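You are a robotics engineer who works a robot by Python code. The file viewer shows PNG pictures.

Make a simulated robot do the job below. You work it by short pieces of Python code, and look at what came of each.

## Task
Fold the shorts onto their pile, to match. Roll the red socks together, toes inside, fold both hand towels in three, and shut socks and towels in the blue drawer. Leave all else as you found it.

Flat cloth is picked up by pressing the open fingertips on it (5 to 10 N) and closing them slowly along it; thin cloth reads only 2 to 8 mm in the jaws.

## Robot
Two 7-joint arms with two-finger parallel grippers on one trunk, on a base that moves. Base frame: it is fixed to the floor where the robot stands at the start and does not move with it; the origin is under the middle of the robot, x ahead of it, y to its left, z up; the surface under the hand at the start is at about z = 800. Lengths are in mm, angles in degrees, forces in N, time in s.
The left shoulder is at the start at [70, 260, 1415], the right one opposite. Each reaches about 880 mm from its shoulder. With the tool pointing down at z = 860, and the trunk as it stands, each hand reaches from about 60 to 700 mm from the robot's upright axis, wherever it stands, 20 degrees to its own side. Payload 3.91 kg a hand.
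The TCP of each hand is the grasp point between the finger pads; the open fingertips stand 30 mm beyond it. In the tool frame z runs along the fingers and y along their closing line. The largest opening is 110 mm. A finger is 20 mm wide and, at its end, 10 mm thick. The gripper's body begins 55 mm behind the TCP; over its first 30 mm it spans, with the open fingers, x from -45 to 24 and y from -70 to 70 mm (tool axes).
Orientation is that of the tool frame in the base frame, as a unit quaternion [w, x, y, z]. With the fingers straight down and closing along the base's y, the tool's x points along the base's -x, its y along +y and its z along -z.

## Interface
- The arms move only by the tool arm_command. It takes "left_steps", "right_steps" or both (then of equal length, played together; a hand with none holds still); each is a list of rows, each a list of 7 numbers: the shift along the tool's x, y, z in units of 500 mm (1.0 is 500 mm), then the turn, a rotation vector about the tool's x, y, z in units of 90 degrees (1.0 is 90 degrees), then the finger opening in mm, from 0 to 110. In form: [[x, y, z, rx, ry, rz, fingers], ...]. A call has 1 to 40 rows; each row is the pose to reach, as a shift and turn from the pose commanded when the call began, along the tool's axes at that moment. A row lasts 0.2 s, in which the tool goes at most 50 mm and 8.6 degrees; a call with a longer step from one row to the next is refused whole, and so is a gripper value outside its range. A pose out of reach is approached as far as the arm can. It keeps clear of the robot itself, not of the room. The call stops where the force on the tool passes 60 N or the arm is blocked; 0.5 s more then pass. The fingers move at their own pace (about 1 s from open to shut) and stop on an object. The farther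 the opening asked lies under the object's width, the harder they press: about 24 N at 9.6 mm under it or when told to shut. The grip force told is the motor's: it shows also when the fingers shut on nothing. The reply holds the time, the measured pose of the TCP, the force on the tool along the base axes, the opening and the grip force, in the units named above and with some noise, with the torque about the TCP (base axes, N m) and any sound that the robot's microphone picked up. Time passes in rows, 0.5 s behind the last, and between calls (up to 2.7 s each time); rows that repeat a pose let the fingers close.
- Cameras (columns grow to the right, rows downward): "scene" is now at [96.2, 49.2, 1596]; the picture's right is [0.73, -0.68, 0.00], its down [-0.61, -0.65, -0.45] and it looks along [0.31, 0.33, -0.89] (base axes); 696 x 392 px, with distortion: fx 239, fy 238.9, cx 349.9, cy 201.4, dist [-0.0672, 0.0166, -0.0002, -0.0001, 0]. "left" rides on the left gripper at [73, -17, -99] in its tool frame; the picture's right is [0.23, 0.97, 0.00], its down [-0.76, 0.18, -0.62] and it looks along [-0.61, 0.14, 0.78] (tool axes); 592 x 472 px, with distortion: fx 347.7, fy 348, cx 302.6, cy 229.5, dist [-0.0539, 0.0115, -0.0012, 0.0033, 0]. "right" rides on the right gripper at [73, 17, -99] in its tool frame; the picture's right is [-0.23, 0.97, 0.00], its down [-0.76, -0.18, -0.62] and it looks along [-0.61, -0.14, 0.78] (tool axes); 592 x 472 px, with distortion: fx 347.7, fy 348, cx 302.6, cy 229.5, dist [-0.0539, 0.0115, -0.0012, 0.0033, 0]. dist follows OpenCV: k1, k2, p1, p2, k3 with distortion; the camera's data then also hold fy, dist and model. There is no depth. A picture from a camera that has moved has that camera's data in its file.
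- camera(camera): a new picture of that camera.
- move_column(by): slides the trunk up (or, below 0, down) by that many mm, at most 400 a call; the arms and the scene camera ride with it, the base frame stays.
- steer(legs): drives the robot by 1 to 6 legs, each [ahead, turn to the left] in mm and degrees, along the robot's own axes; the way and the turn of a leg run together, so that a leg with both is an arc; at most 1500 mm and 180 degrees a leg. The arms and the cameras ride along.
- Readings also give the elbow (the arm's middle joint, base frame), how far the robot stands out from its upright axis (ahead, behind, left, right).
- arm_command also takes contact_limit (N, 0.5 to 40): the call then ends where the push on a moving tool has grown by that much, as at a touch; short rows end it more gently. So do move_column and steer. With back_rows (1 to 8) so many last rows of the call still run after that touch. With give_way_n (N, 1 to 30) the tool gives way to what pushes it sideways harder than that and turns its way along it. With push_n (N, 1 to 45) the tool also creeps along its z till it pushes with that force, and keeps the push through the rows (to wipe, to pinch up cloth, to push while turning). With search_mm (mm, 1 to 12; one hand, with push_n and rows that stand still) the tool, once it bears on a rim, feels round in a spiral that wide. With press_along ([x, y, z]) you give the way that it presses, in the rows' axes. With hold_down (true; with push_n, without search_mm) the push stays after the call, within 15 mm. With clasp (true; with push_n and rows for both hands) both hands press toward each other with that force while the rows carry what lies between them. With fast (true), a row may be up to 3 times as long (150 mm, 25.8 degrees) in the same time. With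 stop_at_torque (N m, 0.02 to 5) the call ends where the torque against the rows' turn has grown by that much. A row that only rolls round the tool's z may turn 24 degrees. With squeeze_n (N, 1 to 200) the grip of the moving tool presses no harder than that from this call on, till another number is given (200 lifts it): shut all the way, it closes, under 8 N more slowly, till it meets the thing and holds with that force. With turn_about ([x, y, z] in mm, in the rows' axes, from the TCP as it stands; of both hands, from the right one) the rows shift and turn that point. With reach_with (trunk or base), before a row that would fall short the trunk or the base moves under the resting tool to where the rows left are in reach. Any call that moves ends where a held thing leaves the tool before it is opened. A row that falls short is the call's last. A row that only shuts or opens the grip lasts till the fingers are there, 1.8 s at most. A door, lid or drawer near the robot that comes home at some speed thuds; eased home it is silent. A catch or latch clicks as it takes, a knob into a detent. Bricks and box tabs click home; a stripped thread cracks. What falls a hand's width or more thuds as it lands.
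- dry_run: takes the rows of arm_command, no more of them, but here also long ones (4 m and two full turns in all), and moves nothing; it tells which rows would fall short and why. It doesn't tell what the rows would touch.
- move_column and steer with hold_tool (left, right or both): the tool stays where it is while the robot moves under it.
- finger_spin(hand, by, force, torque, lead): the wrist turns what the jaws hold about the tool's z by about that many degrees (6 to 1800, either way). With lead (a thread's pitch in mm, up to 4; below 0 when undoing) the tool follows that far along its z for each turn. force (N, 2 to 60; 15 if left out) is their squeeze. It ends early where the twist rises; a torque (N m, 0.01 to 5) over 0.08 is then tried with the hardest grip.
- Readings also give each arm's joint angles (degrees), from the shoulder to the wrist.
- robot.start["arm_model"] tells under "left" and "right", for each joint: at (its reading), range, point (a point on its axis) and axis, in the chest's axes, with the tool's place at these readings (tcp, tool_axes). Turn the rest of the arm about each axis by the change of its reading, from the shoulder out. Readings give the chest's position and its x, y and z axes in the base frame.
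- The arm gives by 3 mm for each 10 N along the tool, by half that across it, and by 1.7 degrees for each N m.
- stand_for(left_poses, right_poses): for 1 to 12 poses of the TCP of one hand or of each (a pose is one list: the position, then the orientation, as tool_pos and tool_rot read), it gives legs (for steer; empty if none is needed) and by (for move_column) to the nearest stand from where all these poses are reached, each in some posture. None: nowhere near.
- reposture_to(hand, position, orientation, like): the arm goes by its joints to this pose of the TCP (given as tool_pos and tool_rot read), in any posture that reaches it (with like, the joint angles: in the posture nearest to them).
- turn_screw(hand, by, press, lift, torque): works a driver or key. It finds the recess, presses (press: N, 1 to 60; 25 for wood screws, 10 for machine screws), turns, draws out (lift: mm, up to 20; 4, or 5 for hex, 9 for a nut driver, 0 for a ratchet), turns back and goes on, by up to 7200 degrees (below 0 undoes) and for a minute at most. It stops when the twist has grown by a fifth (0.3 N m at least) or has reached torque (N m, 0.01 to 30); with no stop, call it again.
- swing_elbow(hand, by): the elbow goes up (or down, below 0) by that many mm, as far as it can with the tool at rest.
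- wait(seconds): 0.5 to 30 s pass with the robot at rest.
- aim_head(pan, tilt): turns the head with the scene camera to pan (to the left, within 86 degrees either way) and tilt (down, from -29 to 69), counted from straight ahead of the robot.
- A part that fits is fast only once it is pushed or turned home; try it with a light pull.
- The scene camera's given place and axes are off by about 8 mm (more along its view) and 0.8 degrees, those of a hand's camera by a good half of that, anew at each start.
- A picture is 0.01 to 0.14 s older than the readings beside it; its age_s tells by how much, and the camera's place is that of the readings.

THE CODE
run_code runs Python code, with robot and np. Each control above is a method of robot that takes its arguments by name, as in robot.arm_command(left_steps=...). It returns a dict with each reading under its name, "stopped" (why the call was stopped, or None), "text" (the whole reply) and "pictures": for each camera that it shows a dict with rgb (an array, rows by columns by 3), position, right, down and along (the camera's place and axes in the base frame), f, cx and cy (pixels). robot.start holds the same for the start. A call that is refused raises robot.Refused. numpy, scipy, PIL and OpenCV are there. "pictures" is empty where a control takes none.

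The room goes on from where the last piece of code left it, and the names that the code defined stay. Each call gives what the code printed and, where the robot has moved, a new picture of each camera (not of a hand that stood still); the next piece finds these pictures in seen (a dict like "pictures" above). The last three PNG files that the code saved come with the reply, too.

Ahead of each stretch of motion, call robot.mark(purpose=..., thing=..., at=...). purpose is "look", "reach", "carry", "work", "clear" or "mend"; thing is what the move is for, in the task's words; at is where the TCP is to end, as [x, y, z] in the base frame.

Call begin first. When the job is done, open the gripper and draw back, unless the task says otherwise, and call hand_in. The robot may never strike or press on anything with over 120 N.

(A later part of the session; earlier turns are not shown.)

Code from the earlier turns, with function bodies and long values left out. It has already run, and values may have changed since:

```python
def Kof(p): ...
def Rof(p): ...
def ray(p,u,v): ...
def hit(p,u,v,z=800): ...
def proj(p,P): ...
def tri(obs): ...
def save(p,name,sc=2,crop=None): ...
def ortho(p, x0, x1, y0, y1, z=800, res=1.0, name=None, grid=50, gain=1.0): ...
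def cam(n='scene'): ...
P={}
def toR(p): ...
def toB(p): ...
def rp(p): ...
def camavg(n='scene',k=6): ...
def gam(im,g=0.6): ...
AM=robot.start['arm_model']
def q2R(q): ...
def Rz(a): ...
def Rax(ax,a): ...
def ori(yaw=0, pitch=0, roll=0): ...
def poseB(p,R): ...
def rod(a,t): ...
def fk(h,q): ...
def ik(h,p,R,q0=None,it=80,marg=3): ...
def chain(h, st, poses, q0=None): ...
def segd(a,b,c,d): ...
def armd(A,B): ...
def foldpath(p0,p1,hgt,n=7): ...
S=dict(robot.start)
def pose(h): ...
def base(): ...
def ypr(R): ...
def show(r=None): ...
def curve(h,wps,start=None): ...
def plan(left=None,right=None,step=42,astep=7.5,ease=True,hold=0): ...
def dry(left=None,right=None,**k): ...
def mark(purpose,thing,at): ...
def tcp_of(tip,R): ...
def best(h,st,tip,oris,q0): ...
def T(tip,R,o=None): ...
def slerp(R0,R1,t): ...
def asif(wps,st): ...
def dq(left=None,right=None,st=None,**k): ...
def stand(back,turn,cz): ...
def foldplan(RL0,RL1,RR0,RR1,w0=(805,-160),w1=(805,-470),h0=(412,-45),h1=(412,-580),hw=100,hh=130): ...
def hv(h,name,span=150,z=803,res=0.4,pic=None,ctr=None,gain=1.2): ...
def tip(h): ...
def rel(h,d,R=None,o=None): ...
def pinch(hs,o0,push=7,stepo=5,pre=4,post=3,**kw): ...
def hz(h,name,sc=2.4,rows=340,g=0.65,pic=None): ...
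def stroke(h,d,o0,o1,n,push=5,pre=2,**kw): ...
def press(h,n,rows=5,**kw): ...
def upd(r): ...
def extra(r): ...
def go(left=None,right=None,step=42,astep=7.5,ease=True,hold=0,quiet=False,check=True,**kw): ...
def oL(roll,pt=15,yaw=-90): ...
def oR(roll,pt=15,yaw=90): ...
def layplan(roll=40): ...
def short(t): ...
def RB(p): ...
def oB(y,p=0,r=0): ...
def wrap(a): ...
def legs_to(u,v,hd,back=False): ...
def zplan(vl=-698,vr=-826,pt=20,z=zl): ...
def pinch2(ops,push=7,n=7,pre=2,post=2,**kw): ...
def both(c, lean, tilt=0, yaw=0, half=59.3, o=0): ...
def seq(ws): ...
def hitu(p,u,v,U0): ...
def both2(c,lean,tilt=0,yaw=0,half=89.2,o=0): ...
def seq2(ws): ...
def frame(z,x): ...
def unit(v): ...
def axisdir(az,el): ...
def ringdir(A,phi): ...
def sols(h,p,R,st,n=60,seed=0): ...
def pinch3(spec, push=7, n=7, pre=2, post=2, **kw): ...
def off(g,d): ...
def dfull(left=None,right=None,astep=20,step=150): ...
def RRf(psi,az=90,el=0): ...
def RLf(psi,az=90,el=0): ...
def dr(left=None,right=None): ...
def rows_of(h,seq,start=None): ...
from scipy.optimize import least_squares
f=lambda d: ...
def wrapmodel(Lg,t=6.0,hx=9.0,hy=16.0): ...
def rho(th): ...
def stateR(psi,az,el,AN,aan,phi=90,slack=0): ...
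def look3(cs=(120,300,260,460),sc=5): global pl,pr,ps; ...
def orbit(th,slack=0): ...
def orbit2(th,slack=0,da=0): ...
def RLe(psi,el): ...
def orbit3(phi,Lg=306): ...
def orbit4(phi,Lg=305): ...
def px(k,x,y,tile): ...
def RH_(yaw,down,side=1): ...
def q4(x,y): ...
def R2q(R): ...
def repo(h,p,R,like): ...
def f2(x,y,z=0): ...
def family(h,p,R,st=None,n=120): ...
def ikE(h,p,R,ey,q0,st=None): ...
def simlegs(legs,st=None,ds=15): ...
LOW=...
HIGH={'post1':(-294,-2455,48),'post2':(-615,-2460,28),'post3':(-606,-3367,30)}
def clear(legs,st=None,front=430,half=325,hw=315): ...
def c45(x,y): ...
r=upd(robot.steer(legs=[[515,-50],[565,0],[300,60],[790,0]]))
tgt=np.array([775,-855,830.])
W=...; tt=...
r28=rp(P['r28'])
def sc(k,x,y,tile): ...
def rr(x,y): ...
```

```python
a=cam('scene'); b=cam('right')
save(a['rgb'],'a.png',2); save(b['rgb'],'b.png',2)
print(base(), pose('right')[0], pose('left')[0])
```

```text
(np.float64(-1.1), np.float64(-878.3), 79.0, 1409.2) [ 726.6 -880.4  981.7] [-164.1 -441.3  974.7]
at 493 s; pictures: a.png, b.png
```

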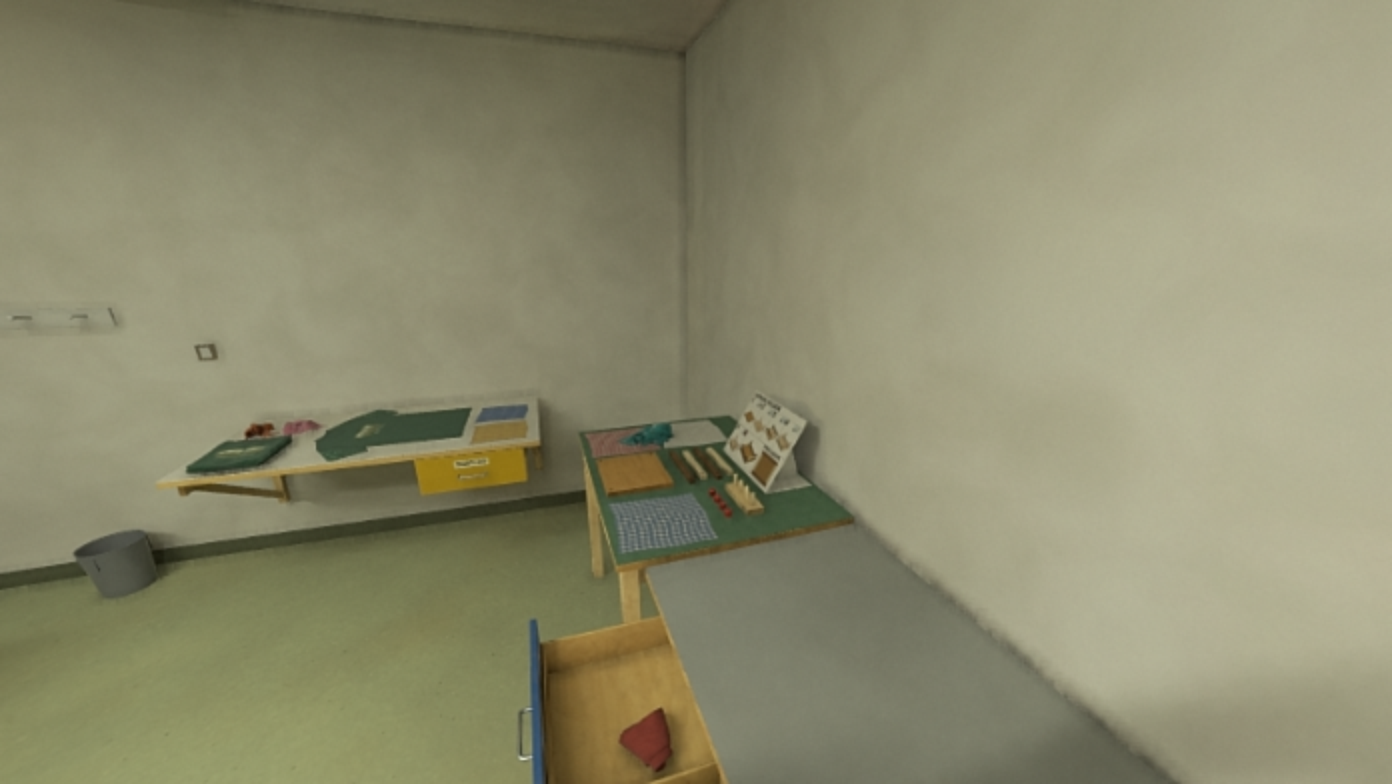

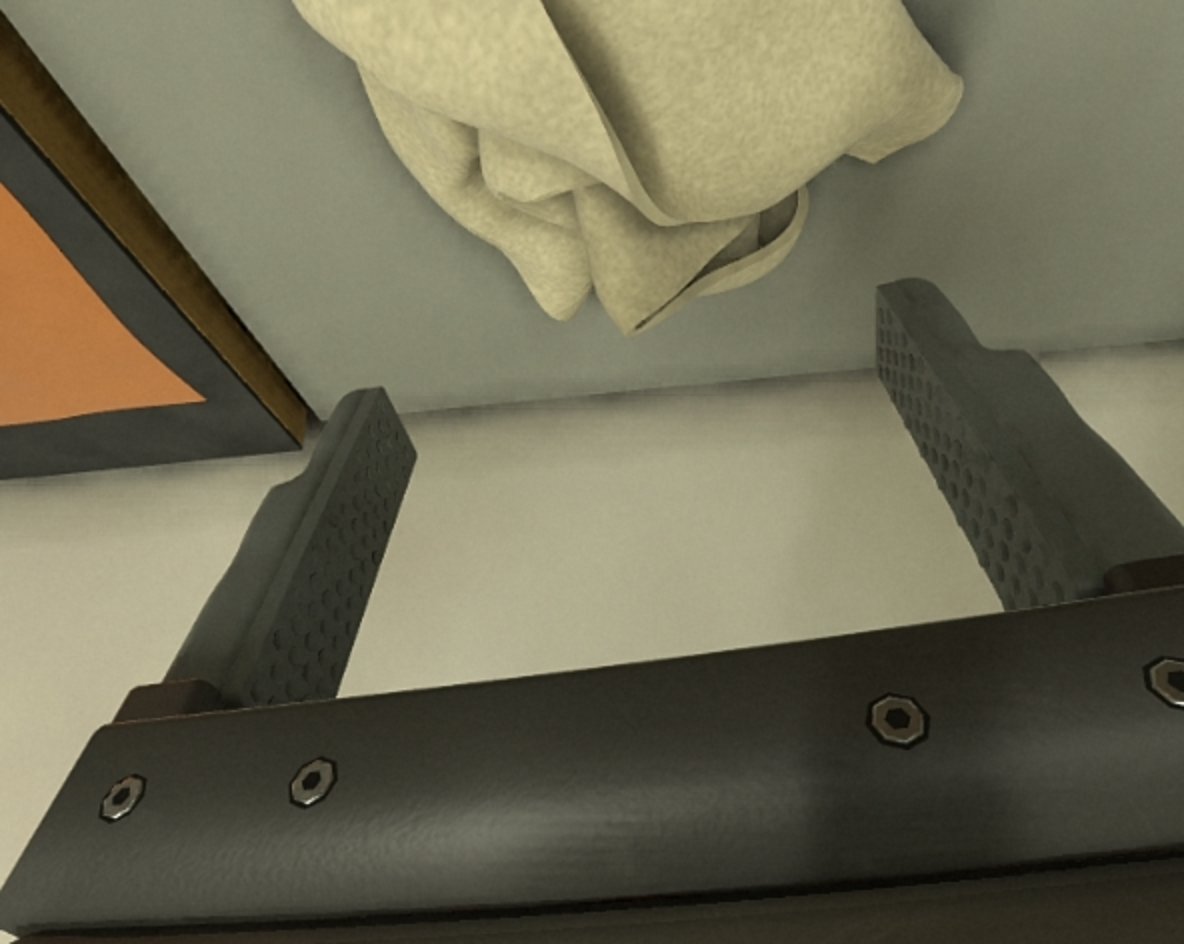

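```python
R=ori(10,25,0)
w=T([772,-822,875],R,0)
print(w[0]); 
print(dq(None,[w,T([772,-822,815],R,0)]))
```

```text
[ 759.5 -824.2  902.2]
OK /5
at 493 s; pictures: scene
```

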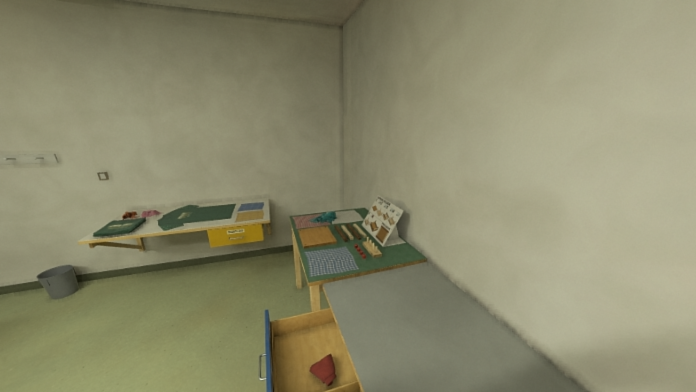

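```python
mark('look','hand towels',[760,-824,850])
go(right=T([772,-822,872],R,10),quiet=True)
P['r29']=cam('right'); save(P['r29'],'a.png',1.5)
r=go(right=T([772,-822,822],R,10),step=8,ease=False,contact_limit=1.5)
print(tip('right'))
```

```text
Traceback (most recent call last):
  File "code157", line 2, in <module>
    go(right=T([772,-822,872],R,10),quiet=True)
    ~~^^^^^^^^^^^^^^^^^^^^^^^^^^^^^^^^^^^^^^^^^
  File "code36", line 10, in go
    pl=plan(left,right,step,astep,ease,hold); n=len(next(iter(pl.values())))
  File "code10", line 31, in plan
    C={h:curve(h,w) for h,w in(('left',left),('right',right)) if w}
         ~~~~~^^^^^
  File "code10", line 27, in curve
    w=list(w)+[None]*(3-len(w))
      ~~~~^^^
TypeError: 'int' object is not iterable
at 493 s; pictures: none, as the robot has not moved
```

```python
R=ori(10,25,0)
mark('look','hand towels',[760,-824,850])
go(right=[T([772,-822,872],R,10)],quiet=True)
P['r29']=cam('right'); save(P['r29'],'a.png',1.5)
r=go(right=[T([772,-822,824],R,10)],step=8,ease=False,contact_limit=1.5)
print(tip('right'))
```

```text
STOPPED: stopped in row 6 (right hand): the force on the tool changed by as much as was asked; the commanded pose now lies on the row's line, as far along as the tool got
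left [-164.1 -441.5  974.8] ypr [79.1 43.   0. ] open 67.1 grip 0.1 F [ 0.1 -0.2  0.7] elb [-266. -858. 1043.] q [-20.   2.  -9. 129.  18. -66. -11.]
right [ 759.8 -823.8  853.7] ypr [10.1 25.2 -0.4] open 10.2 grip 0.1 F [0.2 1.9 0.9] elb [ 622. -955. 1306.] q [-26.  77. -33.  81. -15. -26. 145.]
base (np.float64(-1.0), np.float64(-878.2), 79.0, 1409.2) t 497.3
right joints allow a turn about the tool's z of: [310.0, -330.0]
stopped in row 6 (right hand): the force on the tool changed by as much as was asked; the commanded pose now lies on the row's line, as far along as the tool got
[ 772.4 -821.7  826.6]
at 497 s; pictures: scene, right, a.png
```

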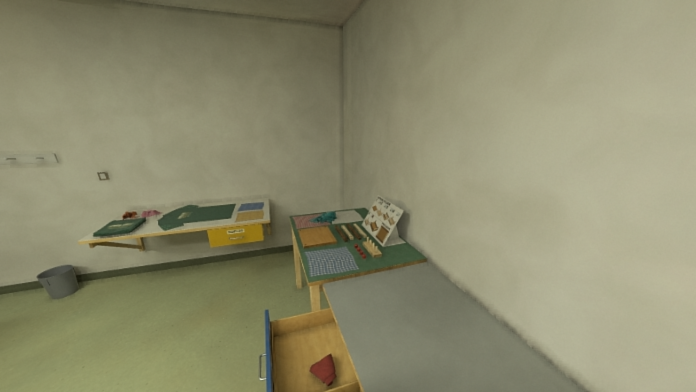

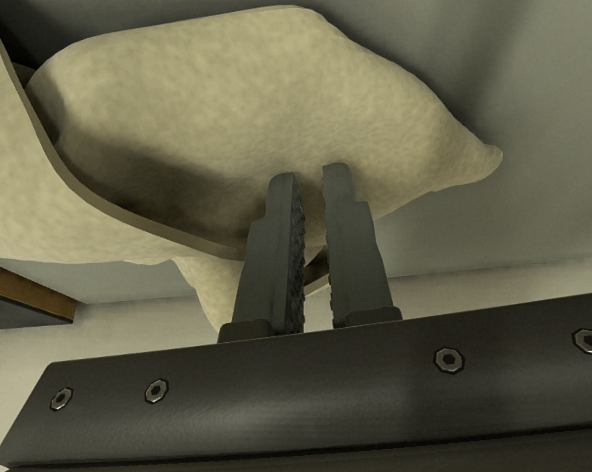

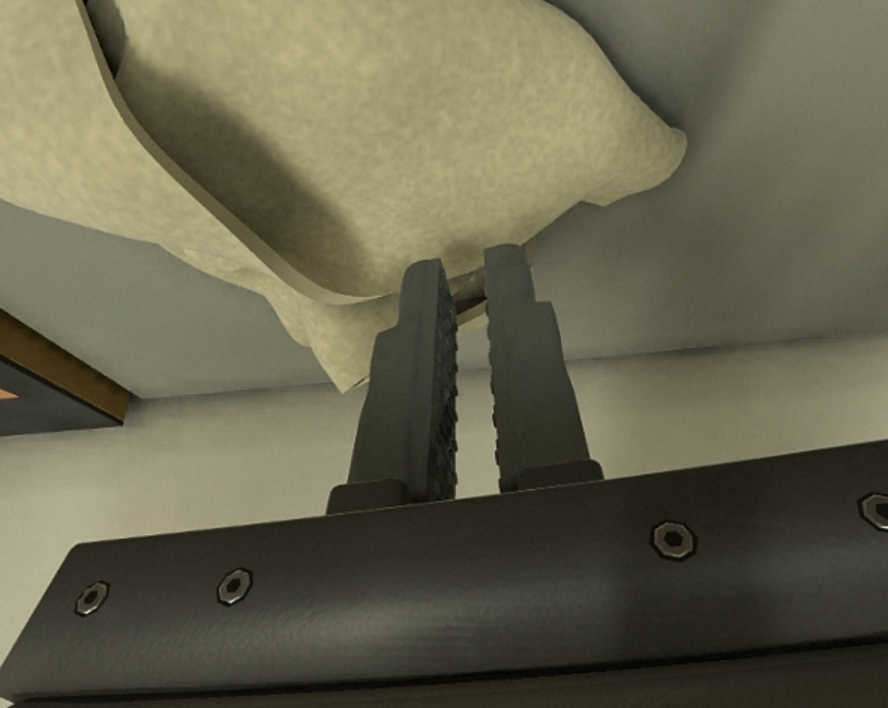

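```python
print([k for k in P])
save(gam(P['r28']['rgb'],0.7),'a.png',2)
for k in P:
    p=rp(P[k]); print(k,np.round(p['position']),np.round(p['along'],2))
```

```text
['s0', 's1', 's2', 's3', 'r1', 's4', 's5', 's6', 's7', 's8', 's9', 'l9', 'r9', 's10', 's11', 's12', 's13', 's14', 's15', 's16', 'r16', 'l16', 'r17', 'l18', 'r18', 'l19', 's19', 'x', 's20', 's21', 'r22', 's23', 's24', 's25', 's26', 's27', 'r28', 'r29']
s0 [ 108.    8. 1596.] [ 0.4  0.2 -0.9]
s1 [ 123.  -52. 1614.] [ 0.6 -0.2 -0.8]
s2 [ 100.   63. 1643.] [ 0.5  0.7 -0.5]
s3 [  24. -115. 1643.] [-0.2 -0.8 -0.5]
r1 [ 209. -516.  949.] [ 0.6 -0.8 -0.4]
s4 [ 109.  -60. 1603.] [ 0.4 -0.3 -0.8]
s5 [ 252. -195. 1603.] [ 0.5 -0.2 -0.8]
s6 [ 262. -177. 1603.] [ 0.5 -0.2 -0.8]
s7 [  82. -534. 1600.] [ 0.5 -0.2 -0.8]
s8 [ 263. -177. 1599.] [ 0.5 -0.2 -0.8]
s9 [ -61. -465. 1656.] [-0.9  0.3 -0.4]
l9 [-142.  -81.  995.] [ 0.8  0.  -0.6]
r9 [ 407. -203. 1002.] [-0.8  0.3 -0.6]
s10 [  63. -414. 1625.] [ 0.2  0.7 -0.6]
s11 [ 146. -575. 1603.] [ 0.6 -0.1 -0.8]
s12 [ 256. -553. 1602.] [ 0.6 -0.  -0.8]
s13 [  82. -533. 1601.] [ 0.5 -0.2 -0.8]
s14 [ 167.  128. 1601.] [ 0.6  0.  -0.8]
s15 [ 167.  128. 1601.] [ 0.6  0.  -0.8]
s16 [ 167.  128. 1601.] [ 0.6  0.  -0.8]
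r16 [ 445. -118. 1088.] [ 0.1  0.5 -0.8]
l16 [ 478.  284. 1396.] [-0.1 -0.6 -0.8]
r17 [ 503.  -22. 1116.] [ 0.   0.5 -0.9]
l18 [ 651.  275. 1011.] [-0.7 -0.6  0.4]
r18 [ 399.   50. 1167.] [ 0.1  0.8 -0.6]
l19 [ 382.  365. 1113.] [ 0.6 -0.8 -0.1]
s19 [ 167.  128. 1602.] [ 0.6  0.  -0.8]
x [ 530.   36. 1086.] [-0.6  0.8  0.1]
s20 [ 167.  128. 1601.] [ 0.6  0.  -0.8]
s21 [-230.   96. 1420.] [ 0.6 -0.1 -0.8]
r22 [100. -17. 759.] [ 0.5  0.8 -0.3]
s23 [-228.   97. 1421.] [ 0.6 -0.1 -0.8]
s24 [-300.    3. 1644.] [ 0.1 -0.9 -0.5]
s25 [ -233. -1321.  1620.] [ 0.1 -0.7 -0.7]
s26 [-1289. -2536.  1620.] [-0.3 -0.7 -0.7]
s27 [-1165. -2270.  1662.] [ 0.5  0.8 -0.3]
r28 [ 617. -883. 1041.] [ 0.9  0.  -0.5]
r29 [ 650. -826.  958.] [ 0.9  0.  -0.5]
at 497 s; pictures: a.png
```

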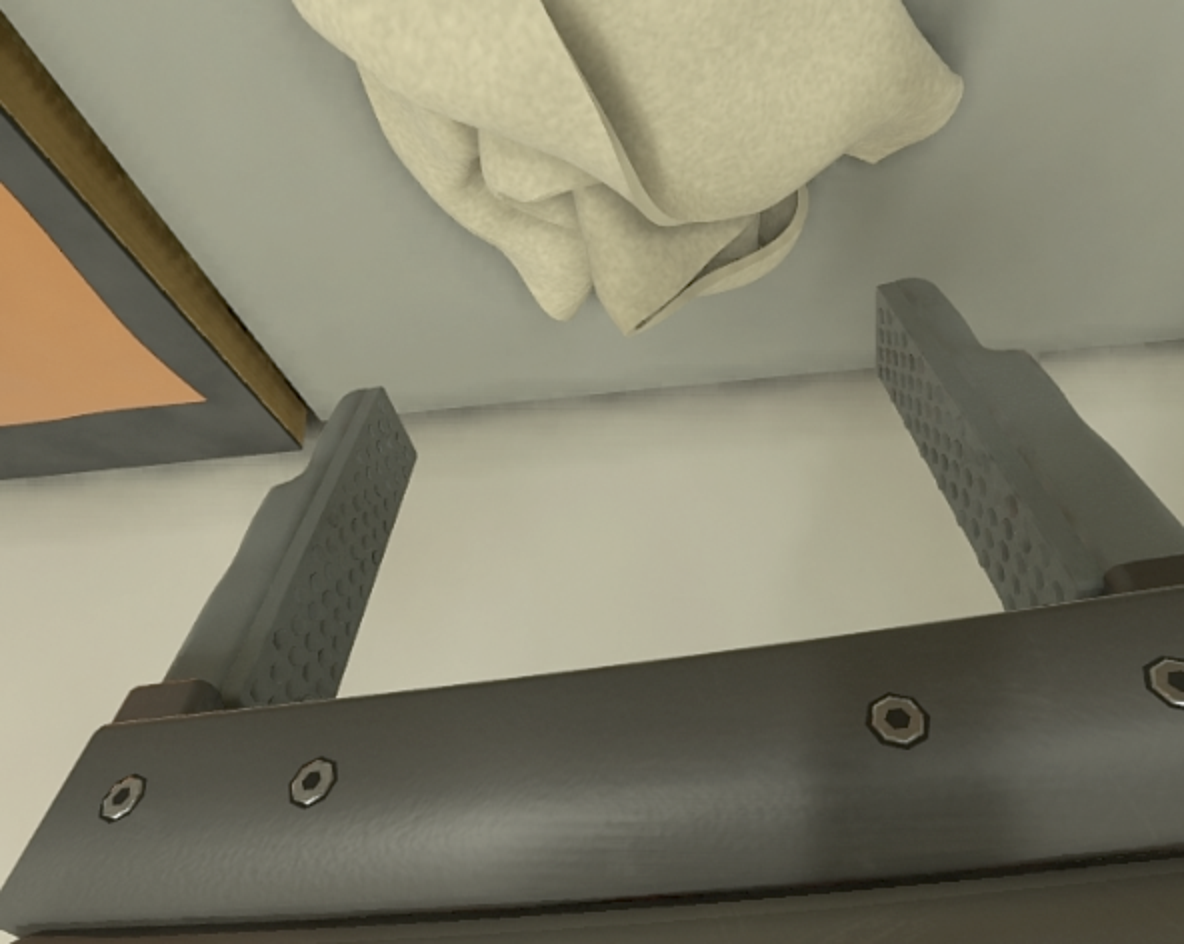

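```python
save(gam(P['s2']['rgb'],0.8),'a.png',2.4)
save(gam(P['s13']['rgb'],0.8),'b.png',2.4)
save(gam(P['s27']['rgb'],0.8),'c.png',2.4)
```

```text
at 497 s; pictures: a.png, b.png, c.png
```

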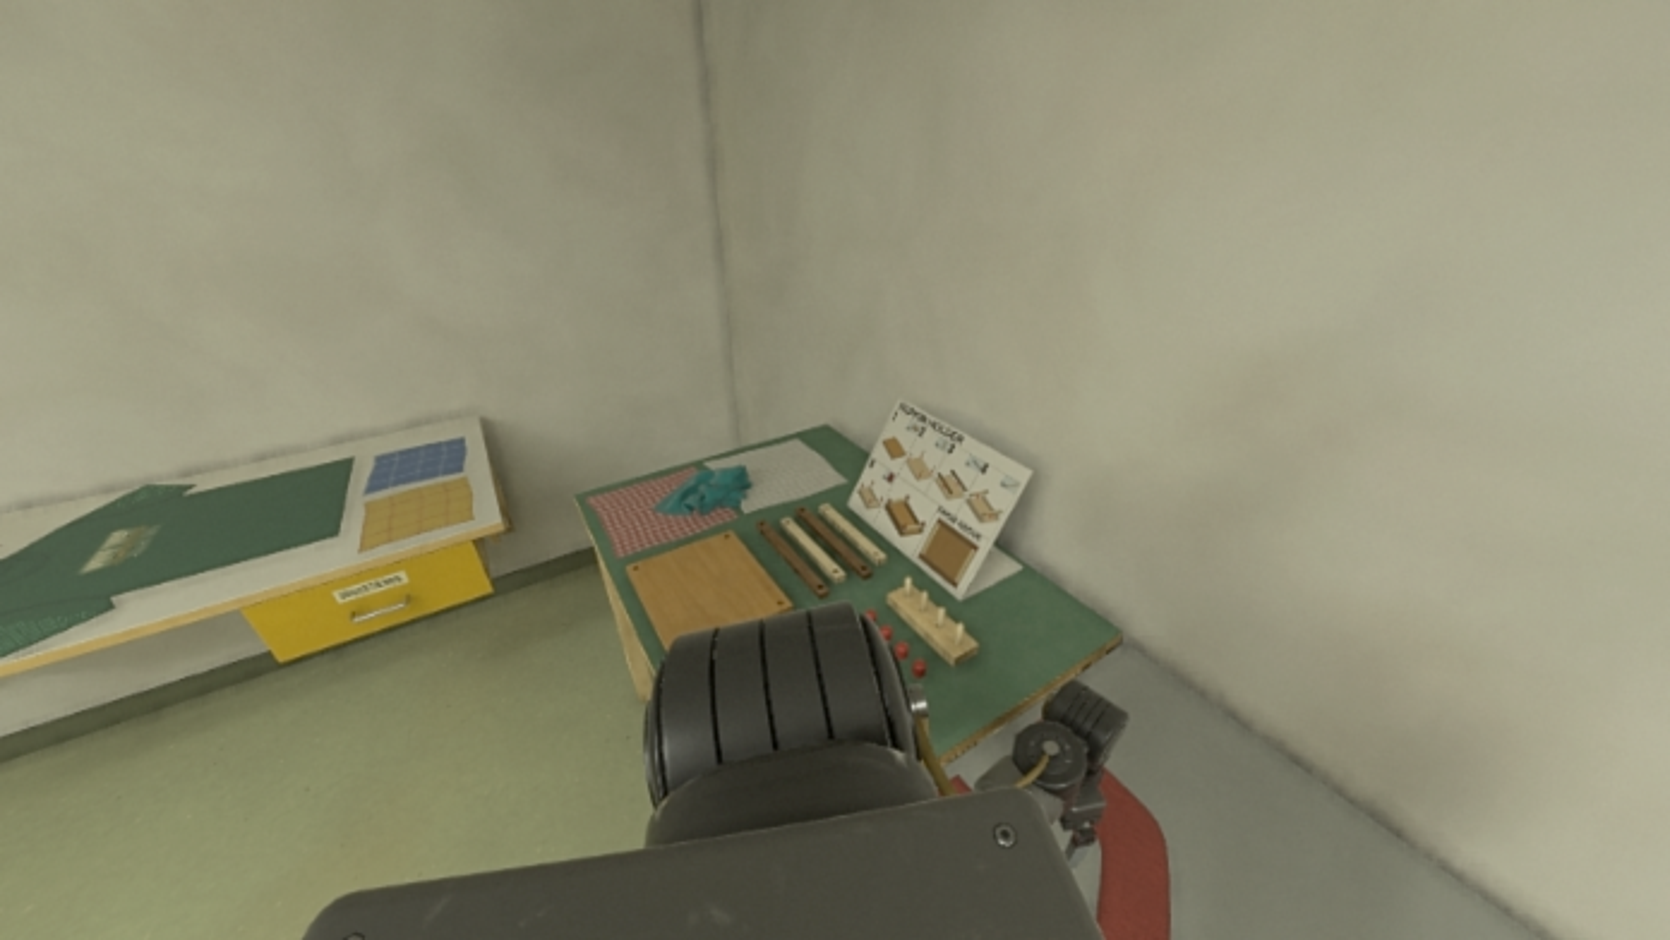

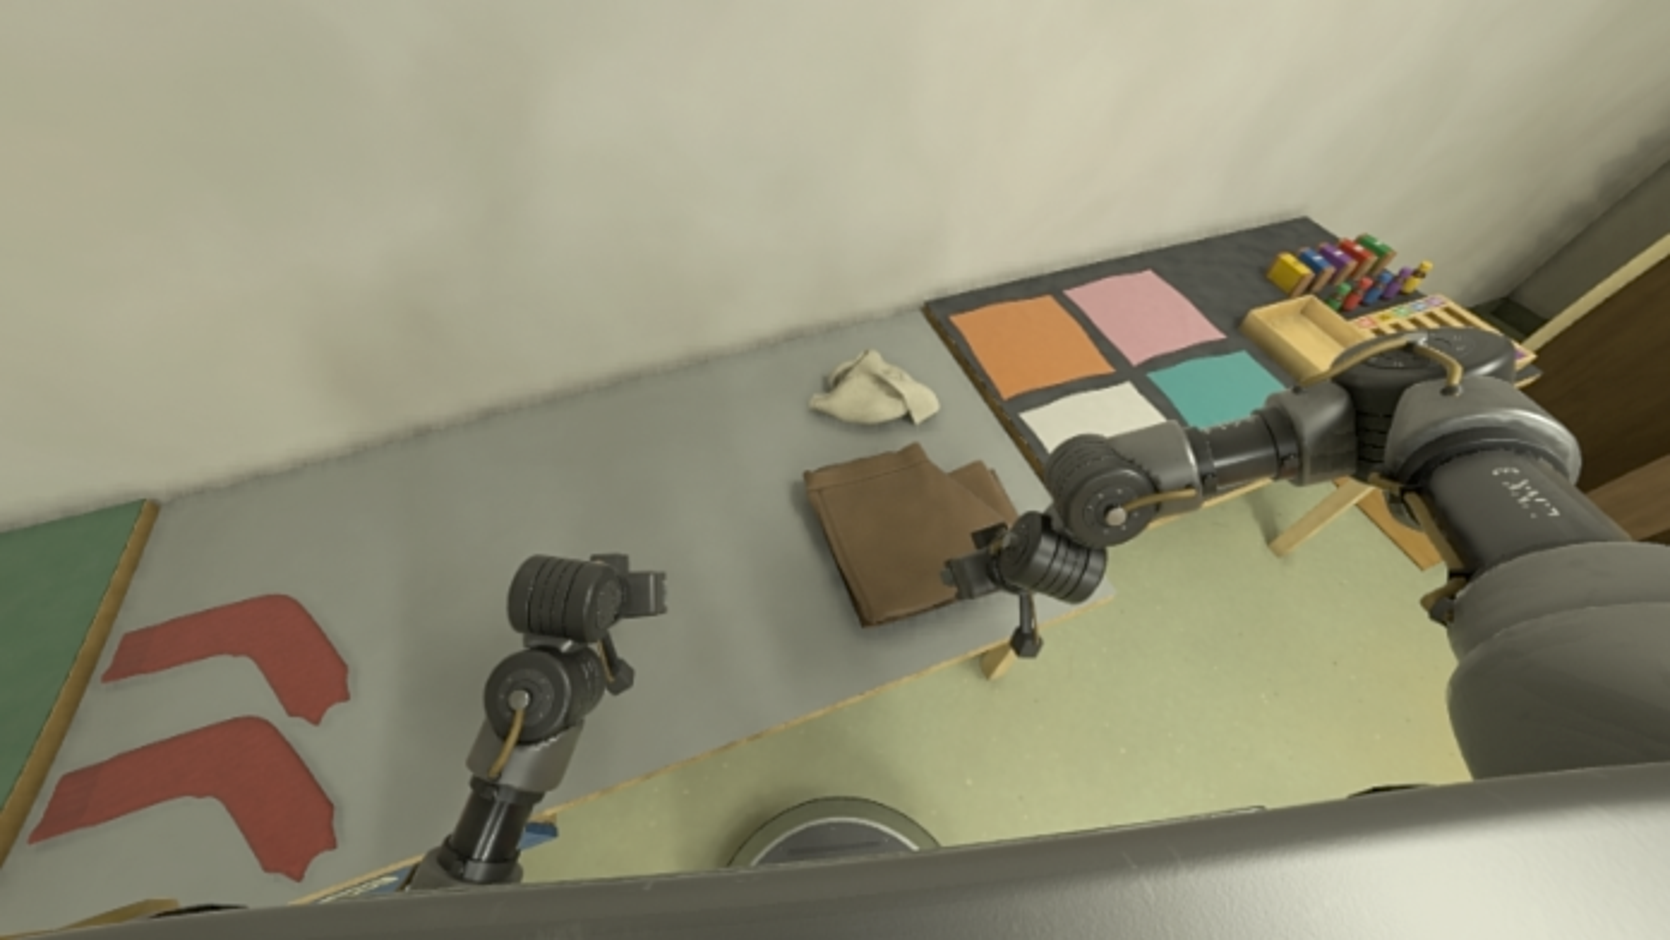

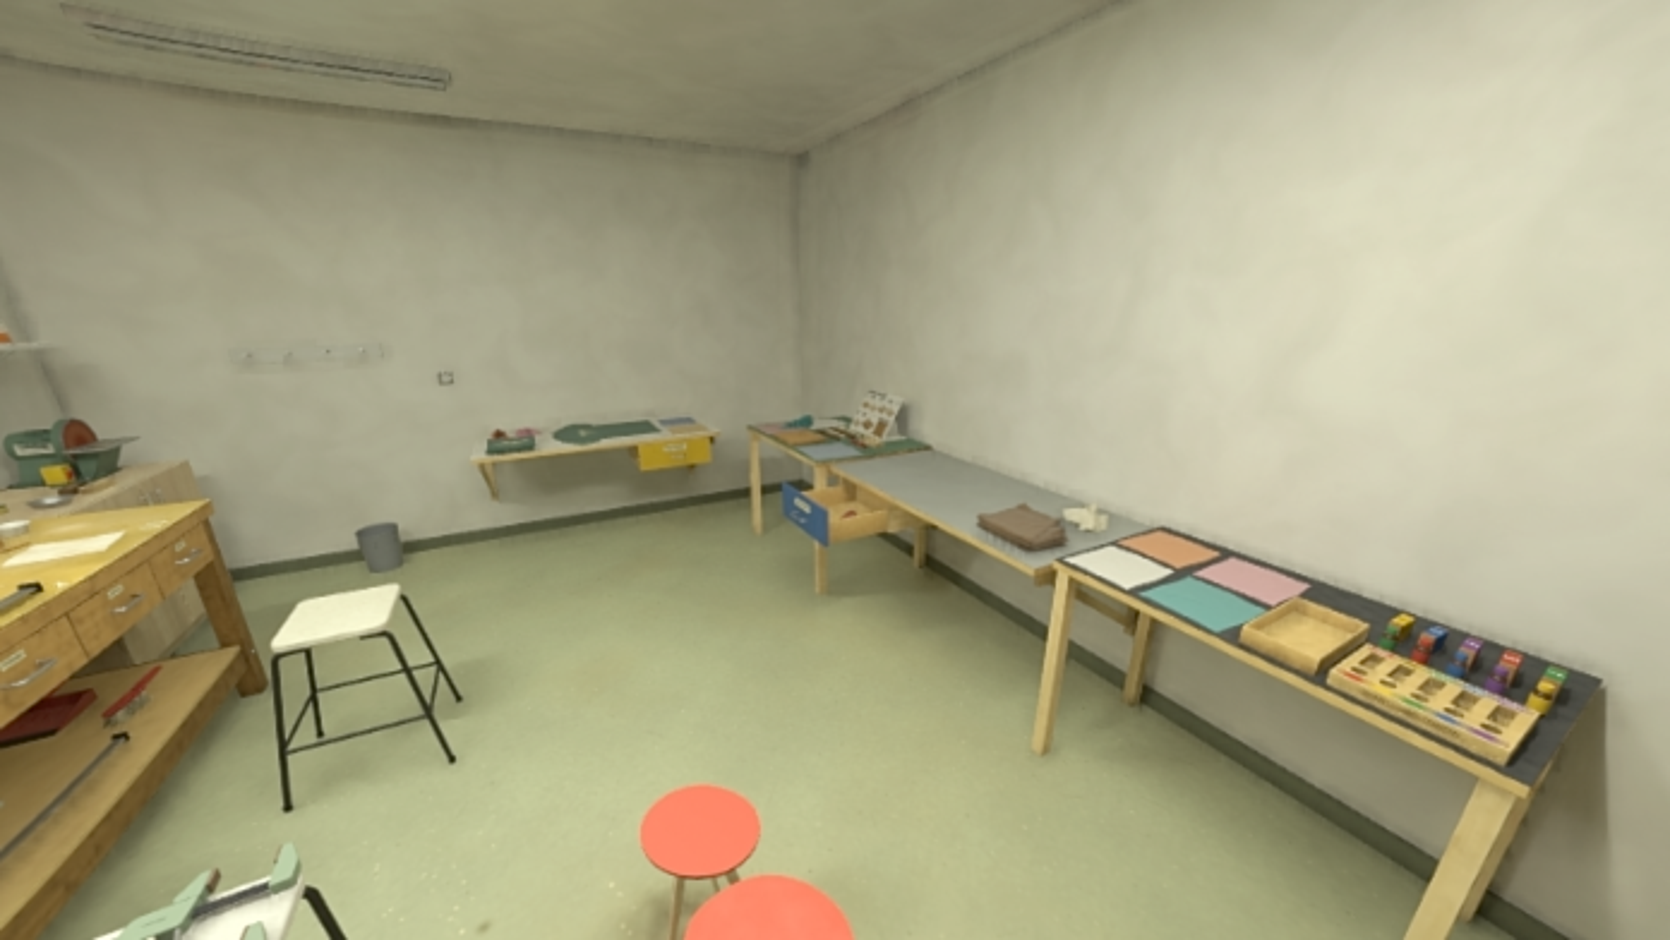

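```python
w1=[([745,-828,930],ori(10,20,0),30),([700,-850,1060],ori(20,3,0),67)]
w2=[(RB([400,-245,975]),oB(0,43,0),67)]
print(RB([400,-245,975])); print(dq(None,w1)); print(dq(None,w1+[([520,-700,1040],ori(50,25,0),67)]+w2))
print(LOW,HIGH)
```

```text
[ 315.8 -532.3  975. ]
OK /7
OK /19
{'foot1': (-718, -1584, 10), 'foot3': (-1055, -1715, 15), 'seat': (-925, -1560, 160), 'footB': (-810, -1289, 10), 'footB2': (-887, -1024, 10), 'box': (-1850, -3545, 20), 'batt': (-2080, -3100, 40), 'bench': (-2330, -2470, 50), 'blackleg': (400, -1090, 30), 'blackleg2': (401, -2166, 30), 'drawerR': (-54, -140, 10), 'drawerL': (-54, 330, 10), 'handle': (-90, 96, 10), 'greenleg': (224, 428, 30), 'wstool': (-1680, -1020, 15)} {'post1': (-294, -2455, 48), 'post2': (-615, -2460, 28), 'post3': (-606, -3367, 30)}
at 497 s; pictures: scene
```

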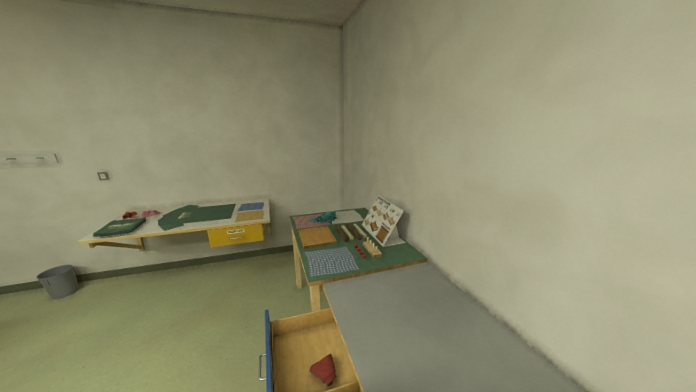

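```python
mark('clear','hand towels',RB([400,-245,975]))
go(right=w1,quiet=True)
P['r30']=camavg('right',3); save(gam(P['r30']['rgb'],0.8),'a.png',2)
go(right=[([520,-700,1040],ori(50,25,0),67)]+w2)
```

```text
left [-163.5 -441.8  975.4] ypr [79.1 43.   0.1] open 67.1 grip 0.1 F [0.2 0.1 0.5] elb [-266. -858. 1043.] q [-20.   2.  -9. 129.  18. -66. -11.]
right [ 316.4 -532.2  976.9] ypr [78.2 42.8  0.6] open 67.5 grip 0.0 F [ 1.2  1.2 -0.1] elb [ 476. -554. 1331.] q [  81.   25. -147.  129.  -33.  -83.  173.]
base (np.float64(-1.0), np.float64(-878.3), 79.0, 1409.1) t 506.4
right joints allow a turn about the tool's z of: [0.0, -360.0]
at 506 s; pictures: scene, right, a.png
```

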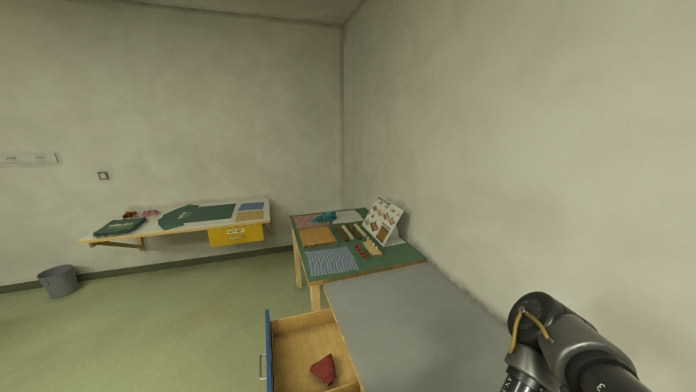

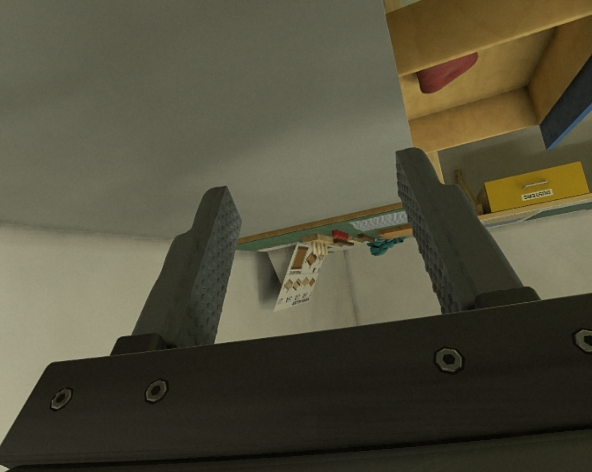

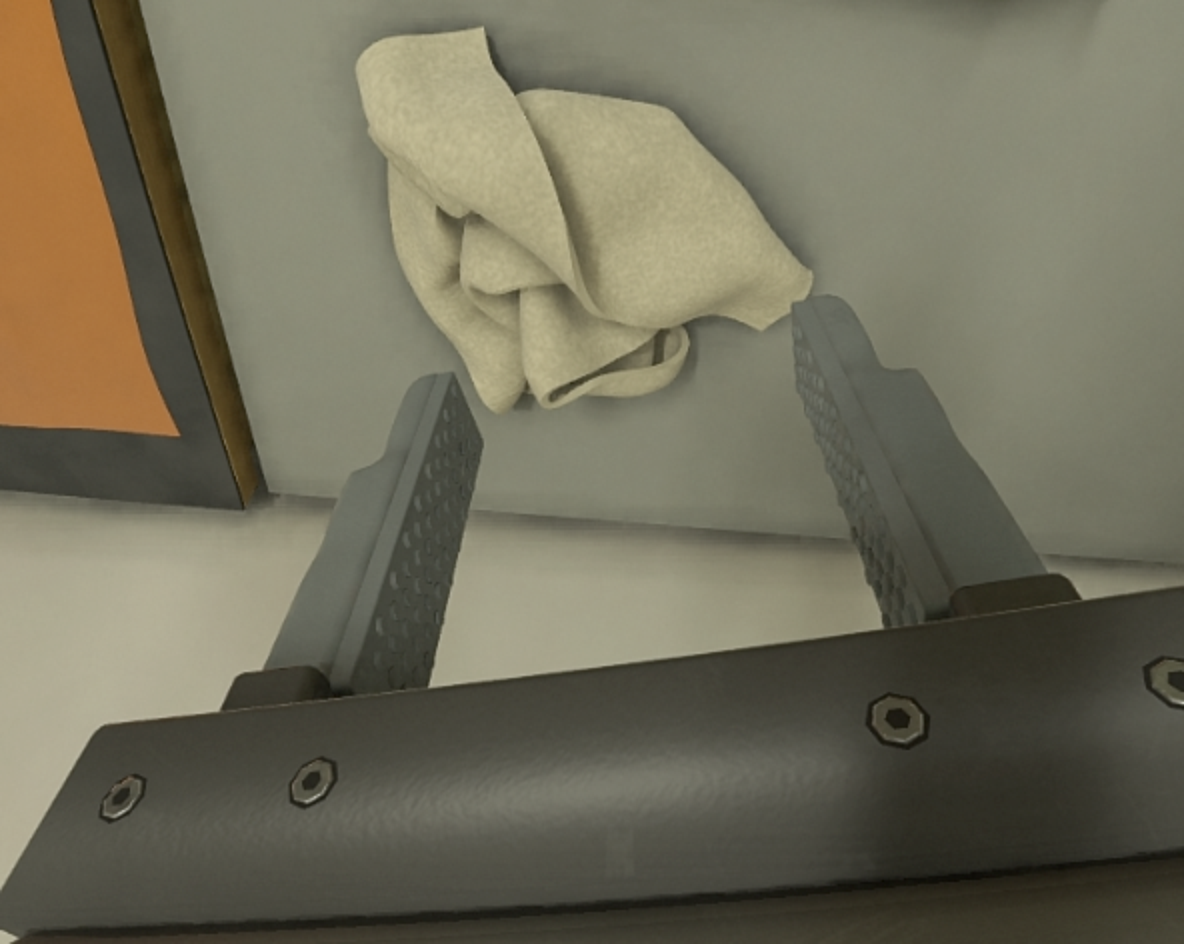

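```python
P['s30']=camavg('scene',5)
save(gam(P['s30']['rgb'],0.8)[180:310,220:440],'a.png',7)
ortho(rp(P['s2']),100,1000,350,1650,z=828,res=1.2,name='b.png',grid=100,gain=1.4)
ortho(rp(P['s10']),100,1000,350,1650,z=828,res=1.2,name='c.png',grid=100,gain=1.4)
```

```text
at 506 s; pictures: a.png, b.png, c.png
```

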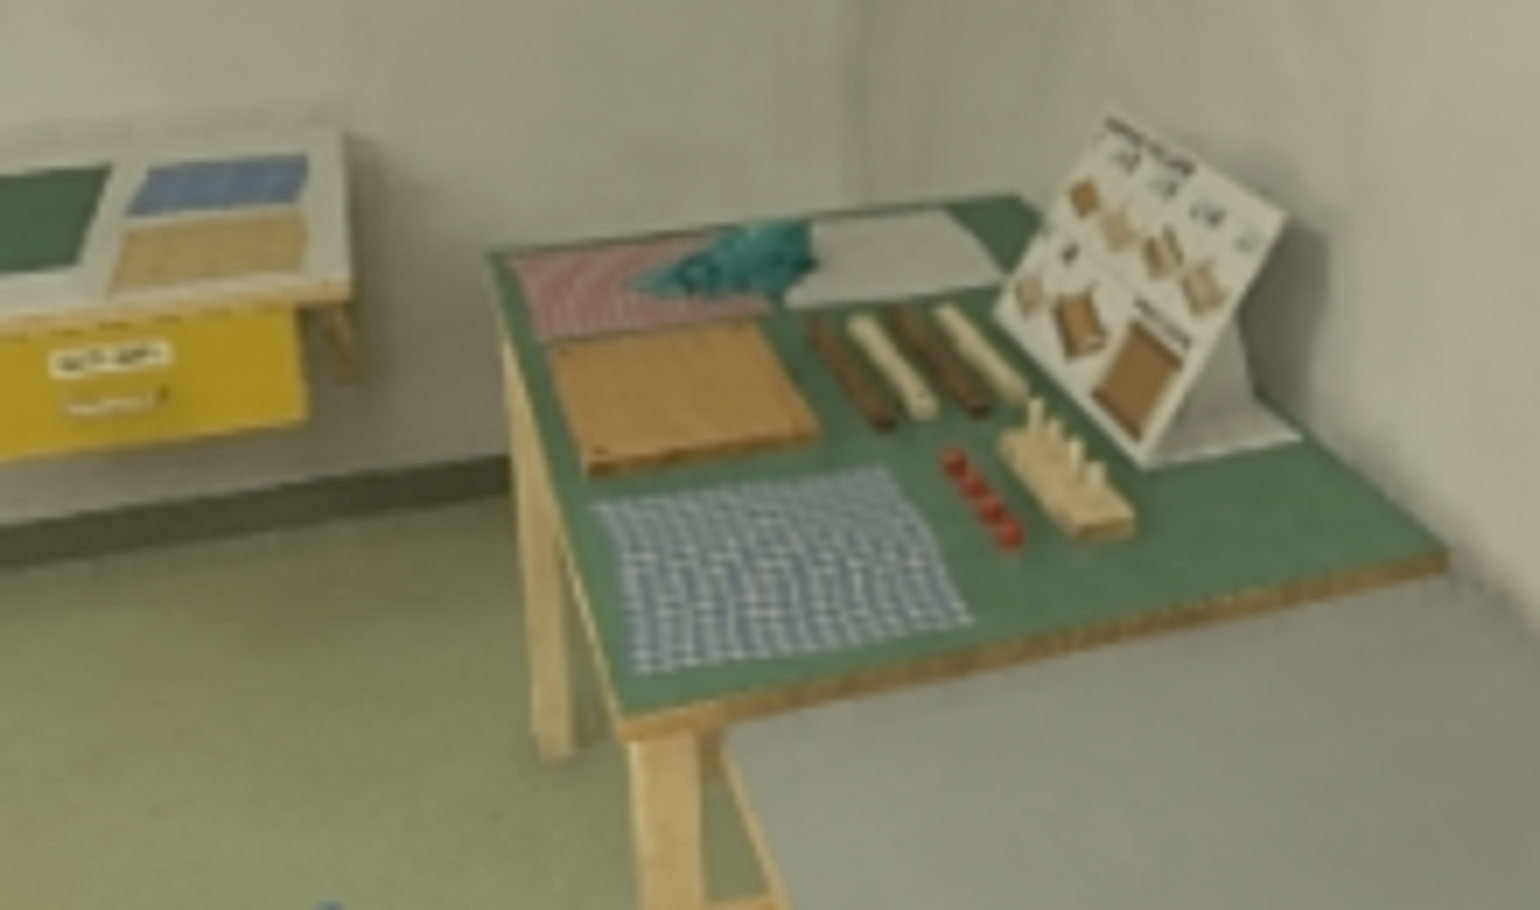

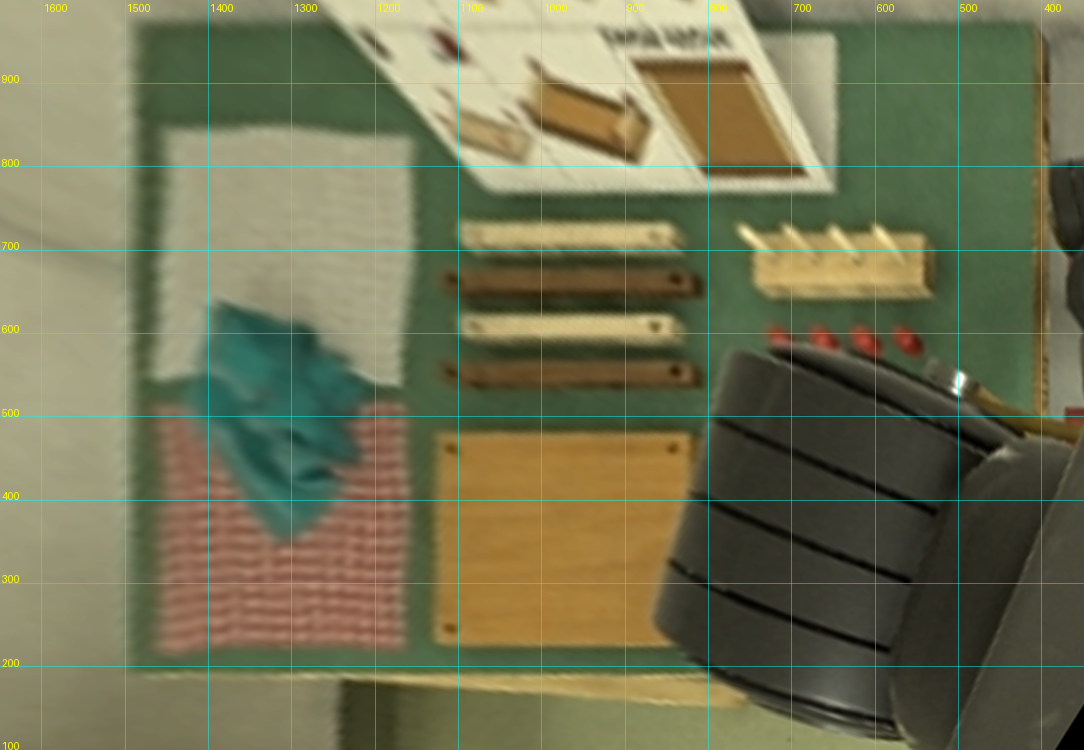

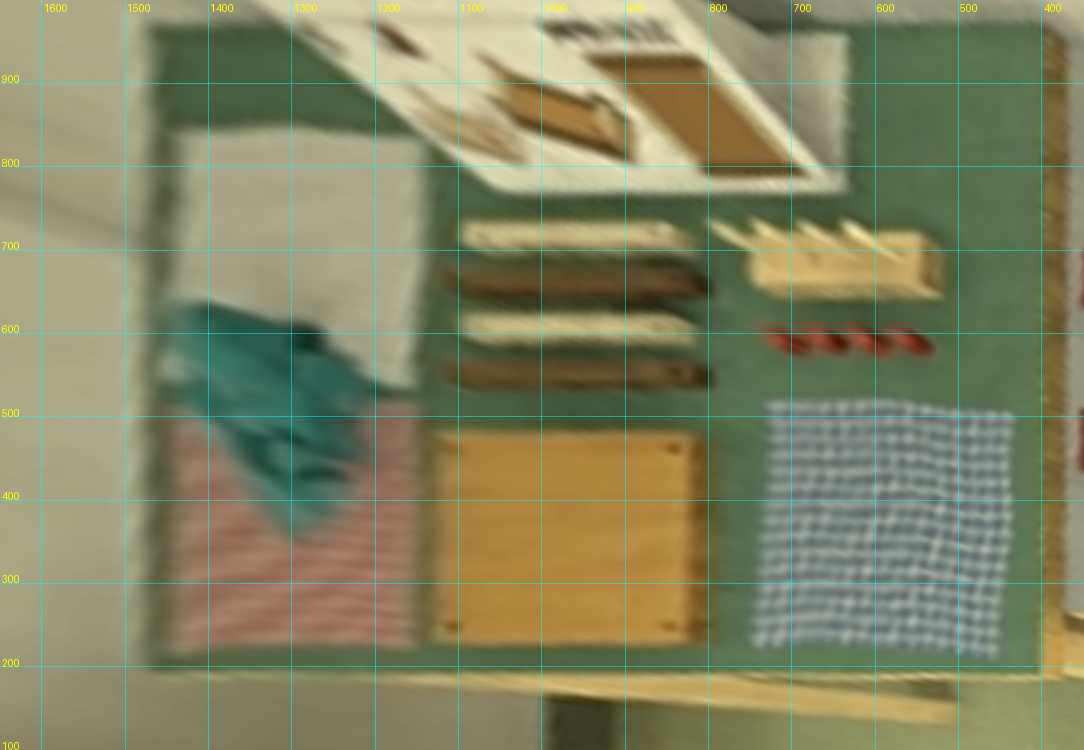

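```python
LOW.update({'greenleg2':(224,1460,30),'wstool2':(-1650,300,200)})
def fitlegs(tg,x0,wc=1.0,margin=50,st=None):
    def mk(x): return [[0,float(x[0])]]+[[float(x[i]),float(x[i+1])] for i in range(1,len(x),2)]
    def f(x):
        L=mk(x); tr=simlegs(L,st,ds=40); e=tr[-1]; res=[e[0]-tg[0],e[1]-tg[1],10*wrap(e[2]-tg[2])]
        for k,(a,b,r_) in LOW.items():
            d=(np.hypot(tr[:,0]-a,tr[:,1]-b)-280-r_).min(); res.append(wc*max(0,margin-d))
        return np.r_[res,0.01*(x-x0)*np.r_[8,np.tile([0.3,8],(len(x)-1)//2)]]
    s=least_squares(f,np.array(x0,float),diff_step=1e-3); return [[round(a),round(b,1)] for a,b in mk(s.x)]
legs=fitlegs((-40,1120,18),[45,1300,-45,1000,-60]); print(legs,clear(legs))
q,e,el=ikE('right',RB([400,-245,975]),oB(0,43,0),262,[20,2,9,129,-18,-66,10]); print(q.round(),e,el.round())
print(AM['right']['range'])
q,e,el=ikE('right',RB([400,-245,975]),oB(0,43,0),262,[-20,2,-9,129,18,-66,-10]); print(q.round(),e,el.round())
```

```text
[[0, 55.9], [2042, -77.9], [202, -39.0]] ({'foot1': 716, 'foot3': 1046, 'seat': 701, 'footB': 589, 'footB2': 500, 'box': 2945, 'batt': 2722, 'bench': 2474, 'blackleg': 143, 'blackleg2': 1038, 'drawerR': 49, 'drawerL': 85, 'handle': 55, 'greenleg': 317, 'wstool': 1197, 'greenleg2': 119, 'wstool2': 733, 'post1': 1222, 'post2': 1323, 'post3': 2192}, array([ -40., 1120.,   18.]))
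[-20.   1.  -8. 129.  16. -66. -11.] 5.497156081461384e-13 [ -30.  262. -366.]
[[-66.0, 170.0], [-23.0, 147.0], [-147.0, 147.0], [2.0, 144.0], [-84.0, 84.0], [-115.0, 115.0], [-172.0, 172.0]]
[-20.   1.  -8. 129.  16. -66. -11.] 2.9400614442078325e-12 [ -30.  262. -366.]
at 506 s; pictures: none, as the robot has not moved
```

```python
mark('reach','hand towels',[300,1350,975])
r=upd(robot.swing_elbow(hand='right',by=-290)); show(r)
if S['right_elbow'][2]<1150:
    r=upd(robot.steer(legs=[[float(a),float(b)] for a,b in [[0,55.9],[1021,-38.95],[1021,-38.95],[202,-39.0]]])); show(r)
```

```text
left [-163.7 -441.7  975. ] ypr [79.1 43.   0.1] open 67.1 grip 0.1 F [-0.1  0.2  0.9] elb [-266. -858. 1043.] q [-20.   2.  -9. 129.  18. -66. -11.]
right [ 316.3 -531.9  976.9] ypr [78.3 42.7  0.7] open 67.5 grip 0.1 F [ 0.8  1.4 -0.4] elb [ 476. -553. 1331.] q [  81.   25. -147.  129.  -33.  -83.  173.]
base (np.float64(-1.0), np.float64(-878.2), 79.0, 1409.0) t 507.0
right hand out of reach, approached as far as the arm can: row 1
at 507 s; pictures: scene
```

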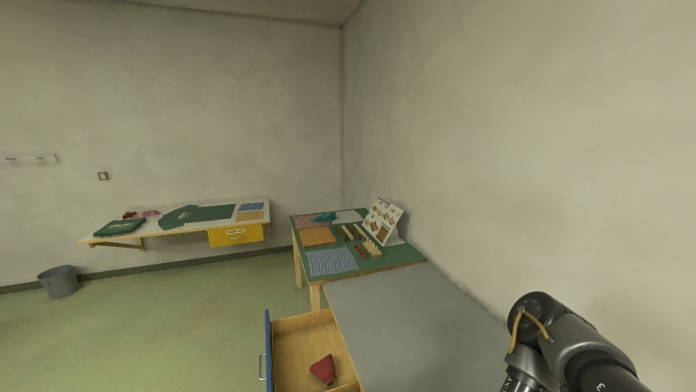

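```python
r=upd(robot.steer(legs=[[0,55.9]]))
r=repo('right',RB([400,-245,975]),oB(0,43,0),[-20,1,-8,129,16,-66,-11]); show(r)
if S['right_elbow'][2]<1150:
    r=upd(robot.steer(legs=[[float(a),float(b)] for a,b in [[1021,-38.95],[1021,-38.95],[202,-39.0]]])); show(r)
```

```text
left [-454.3 -766.9  974.5] ypr [134.6  42.9   0. ] open 67.1 grip 0.1 F [0.3 0.1 0.8] elb [ -170. -1088.  1043.] q [-20.   2.  -9. 129.  18. -66. -11.]
right [-105.8 -421.6  974.8] ypr [134.5  43.2   0.2] open 67.5 grip 0.1 F [-0.2  1.4 -0.3] elb [ 207. -717. 1042.] q [-20.   1.  -7. 129.  14. -66.  -9.]
base (np.float64(-0.9), np.float64(-878.7), 134.3, 1408.8) t 514.6
left [ 261.  1483.1  974.6] ypr [18.9 43.  -0. ] open 67.1 grip 0.1 F [-0.4 -0.2  0.7] elb [-152. 1367. 1043.] q [-20.   2.  -9. 129.  18. -65. -10.]
right [ 421.1 1018.7  975.1] ypr [18.4 43.1 -0. ] open 67.5 grip 0.0 F [ 1.6 -0.4  0. ] elb [  19.  867. 1042.] q [-20.   1.  -8. 129.  17. -65. -11.]
base (np.float64(-40.1), np.float64(1124.9), 18.6, 1409.2) t 527.2
at 527 s; pictures: scene, right, left
```

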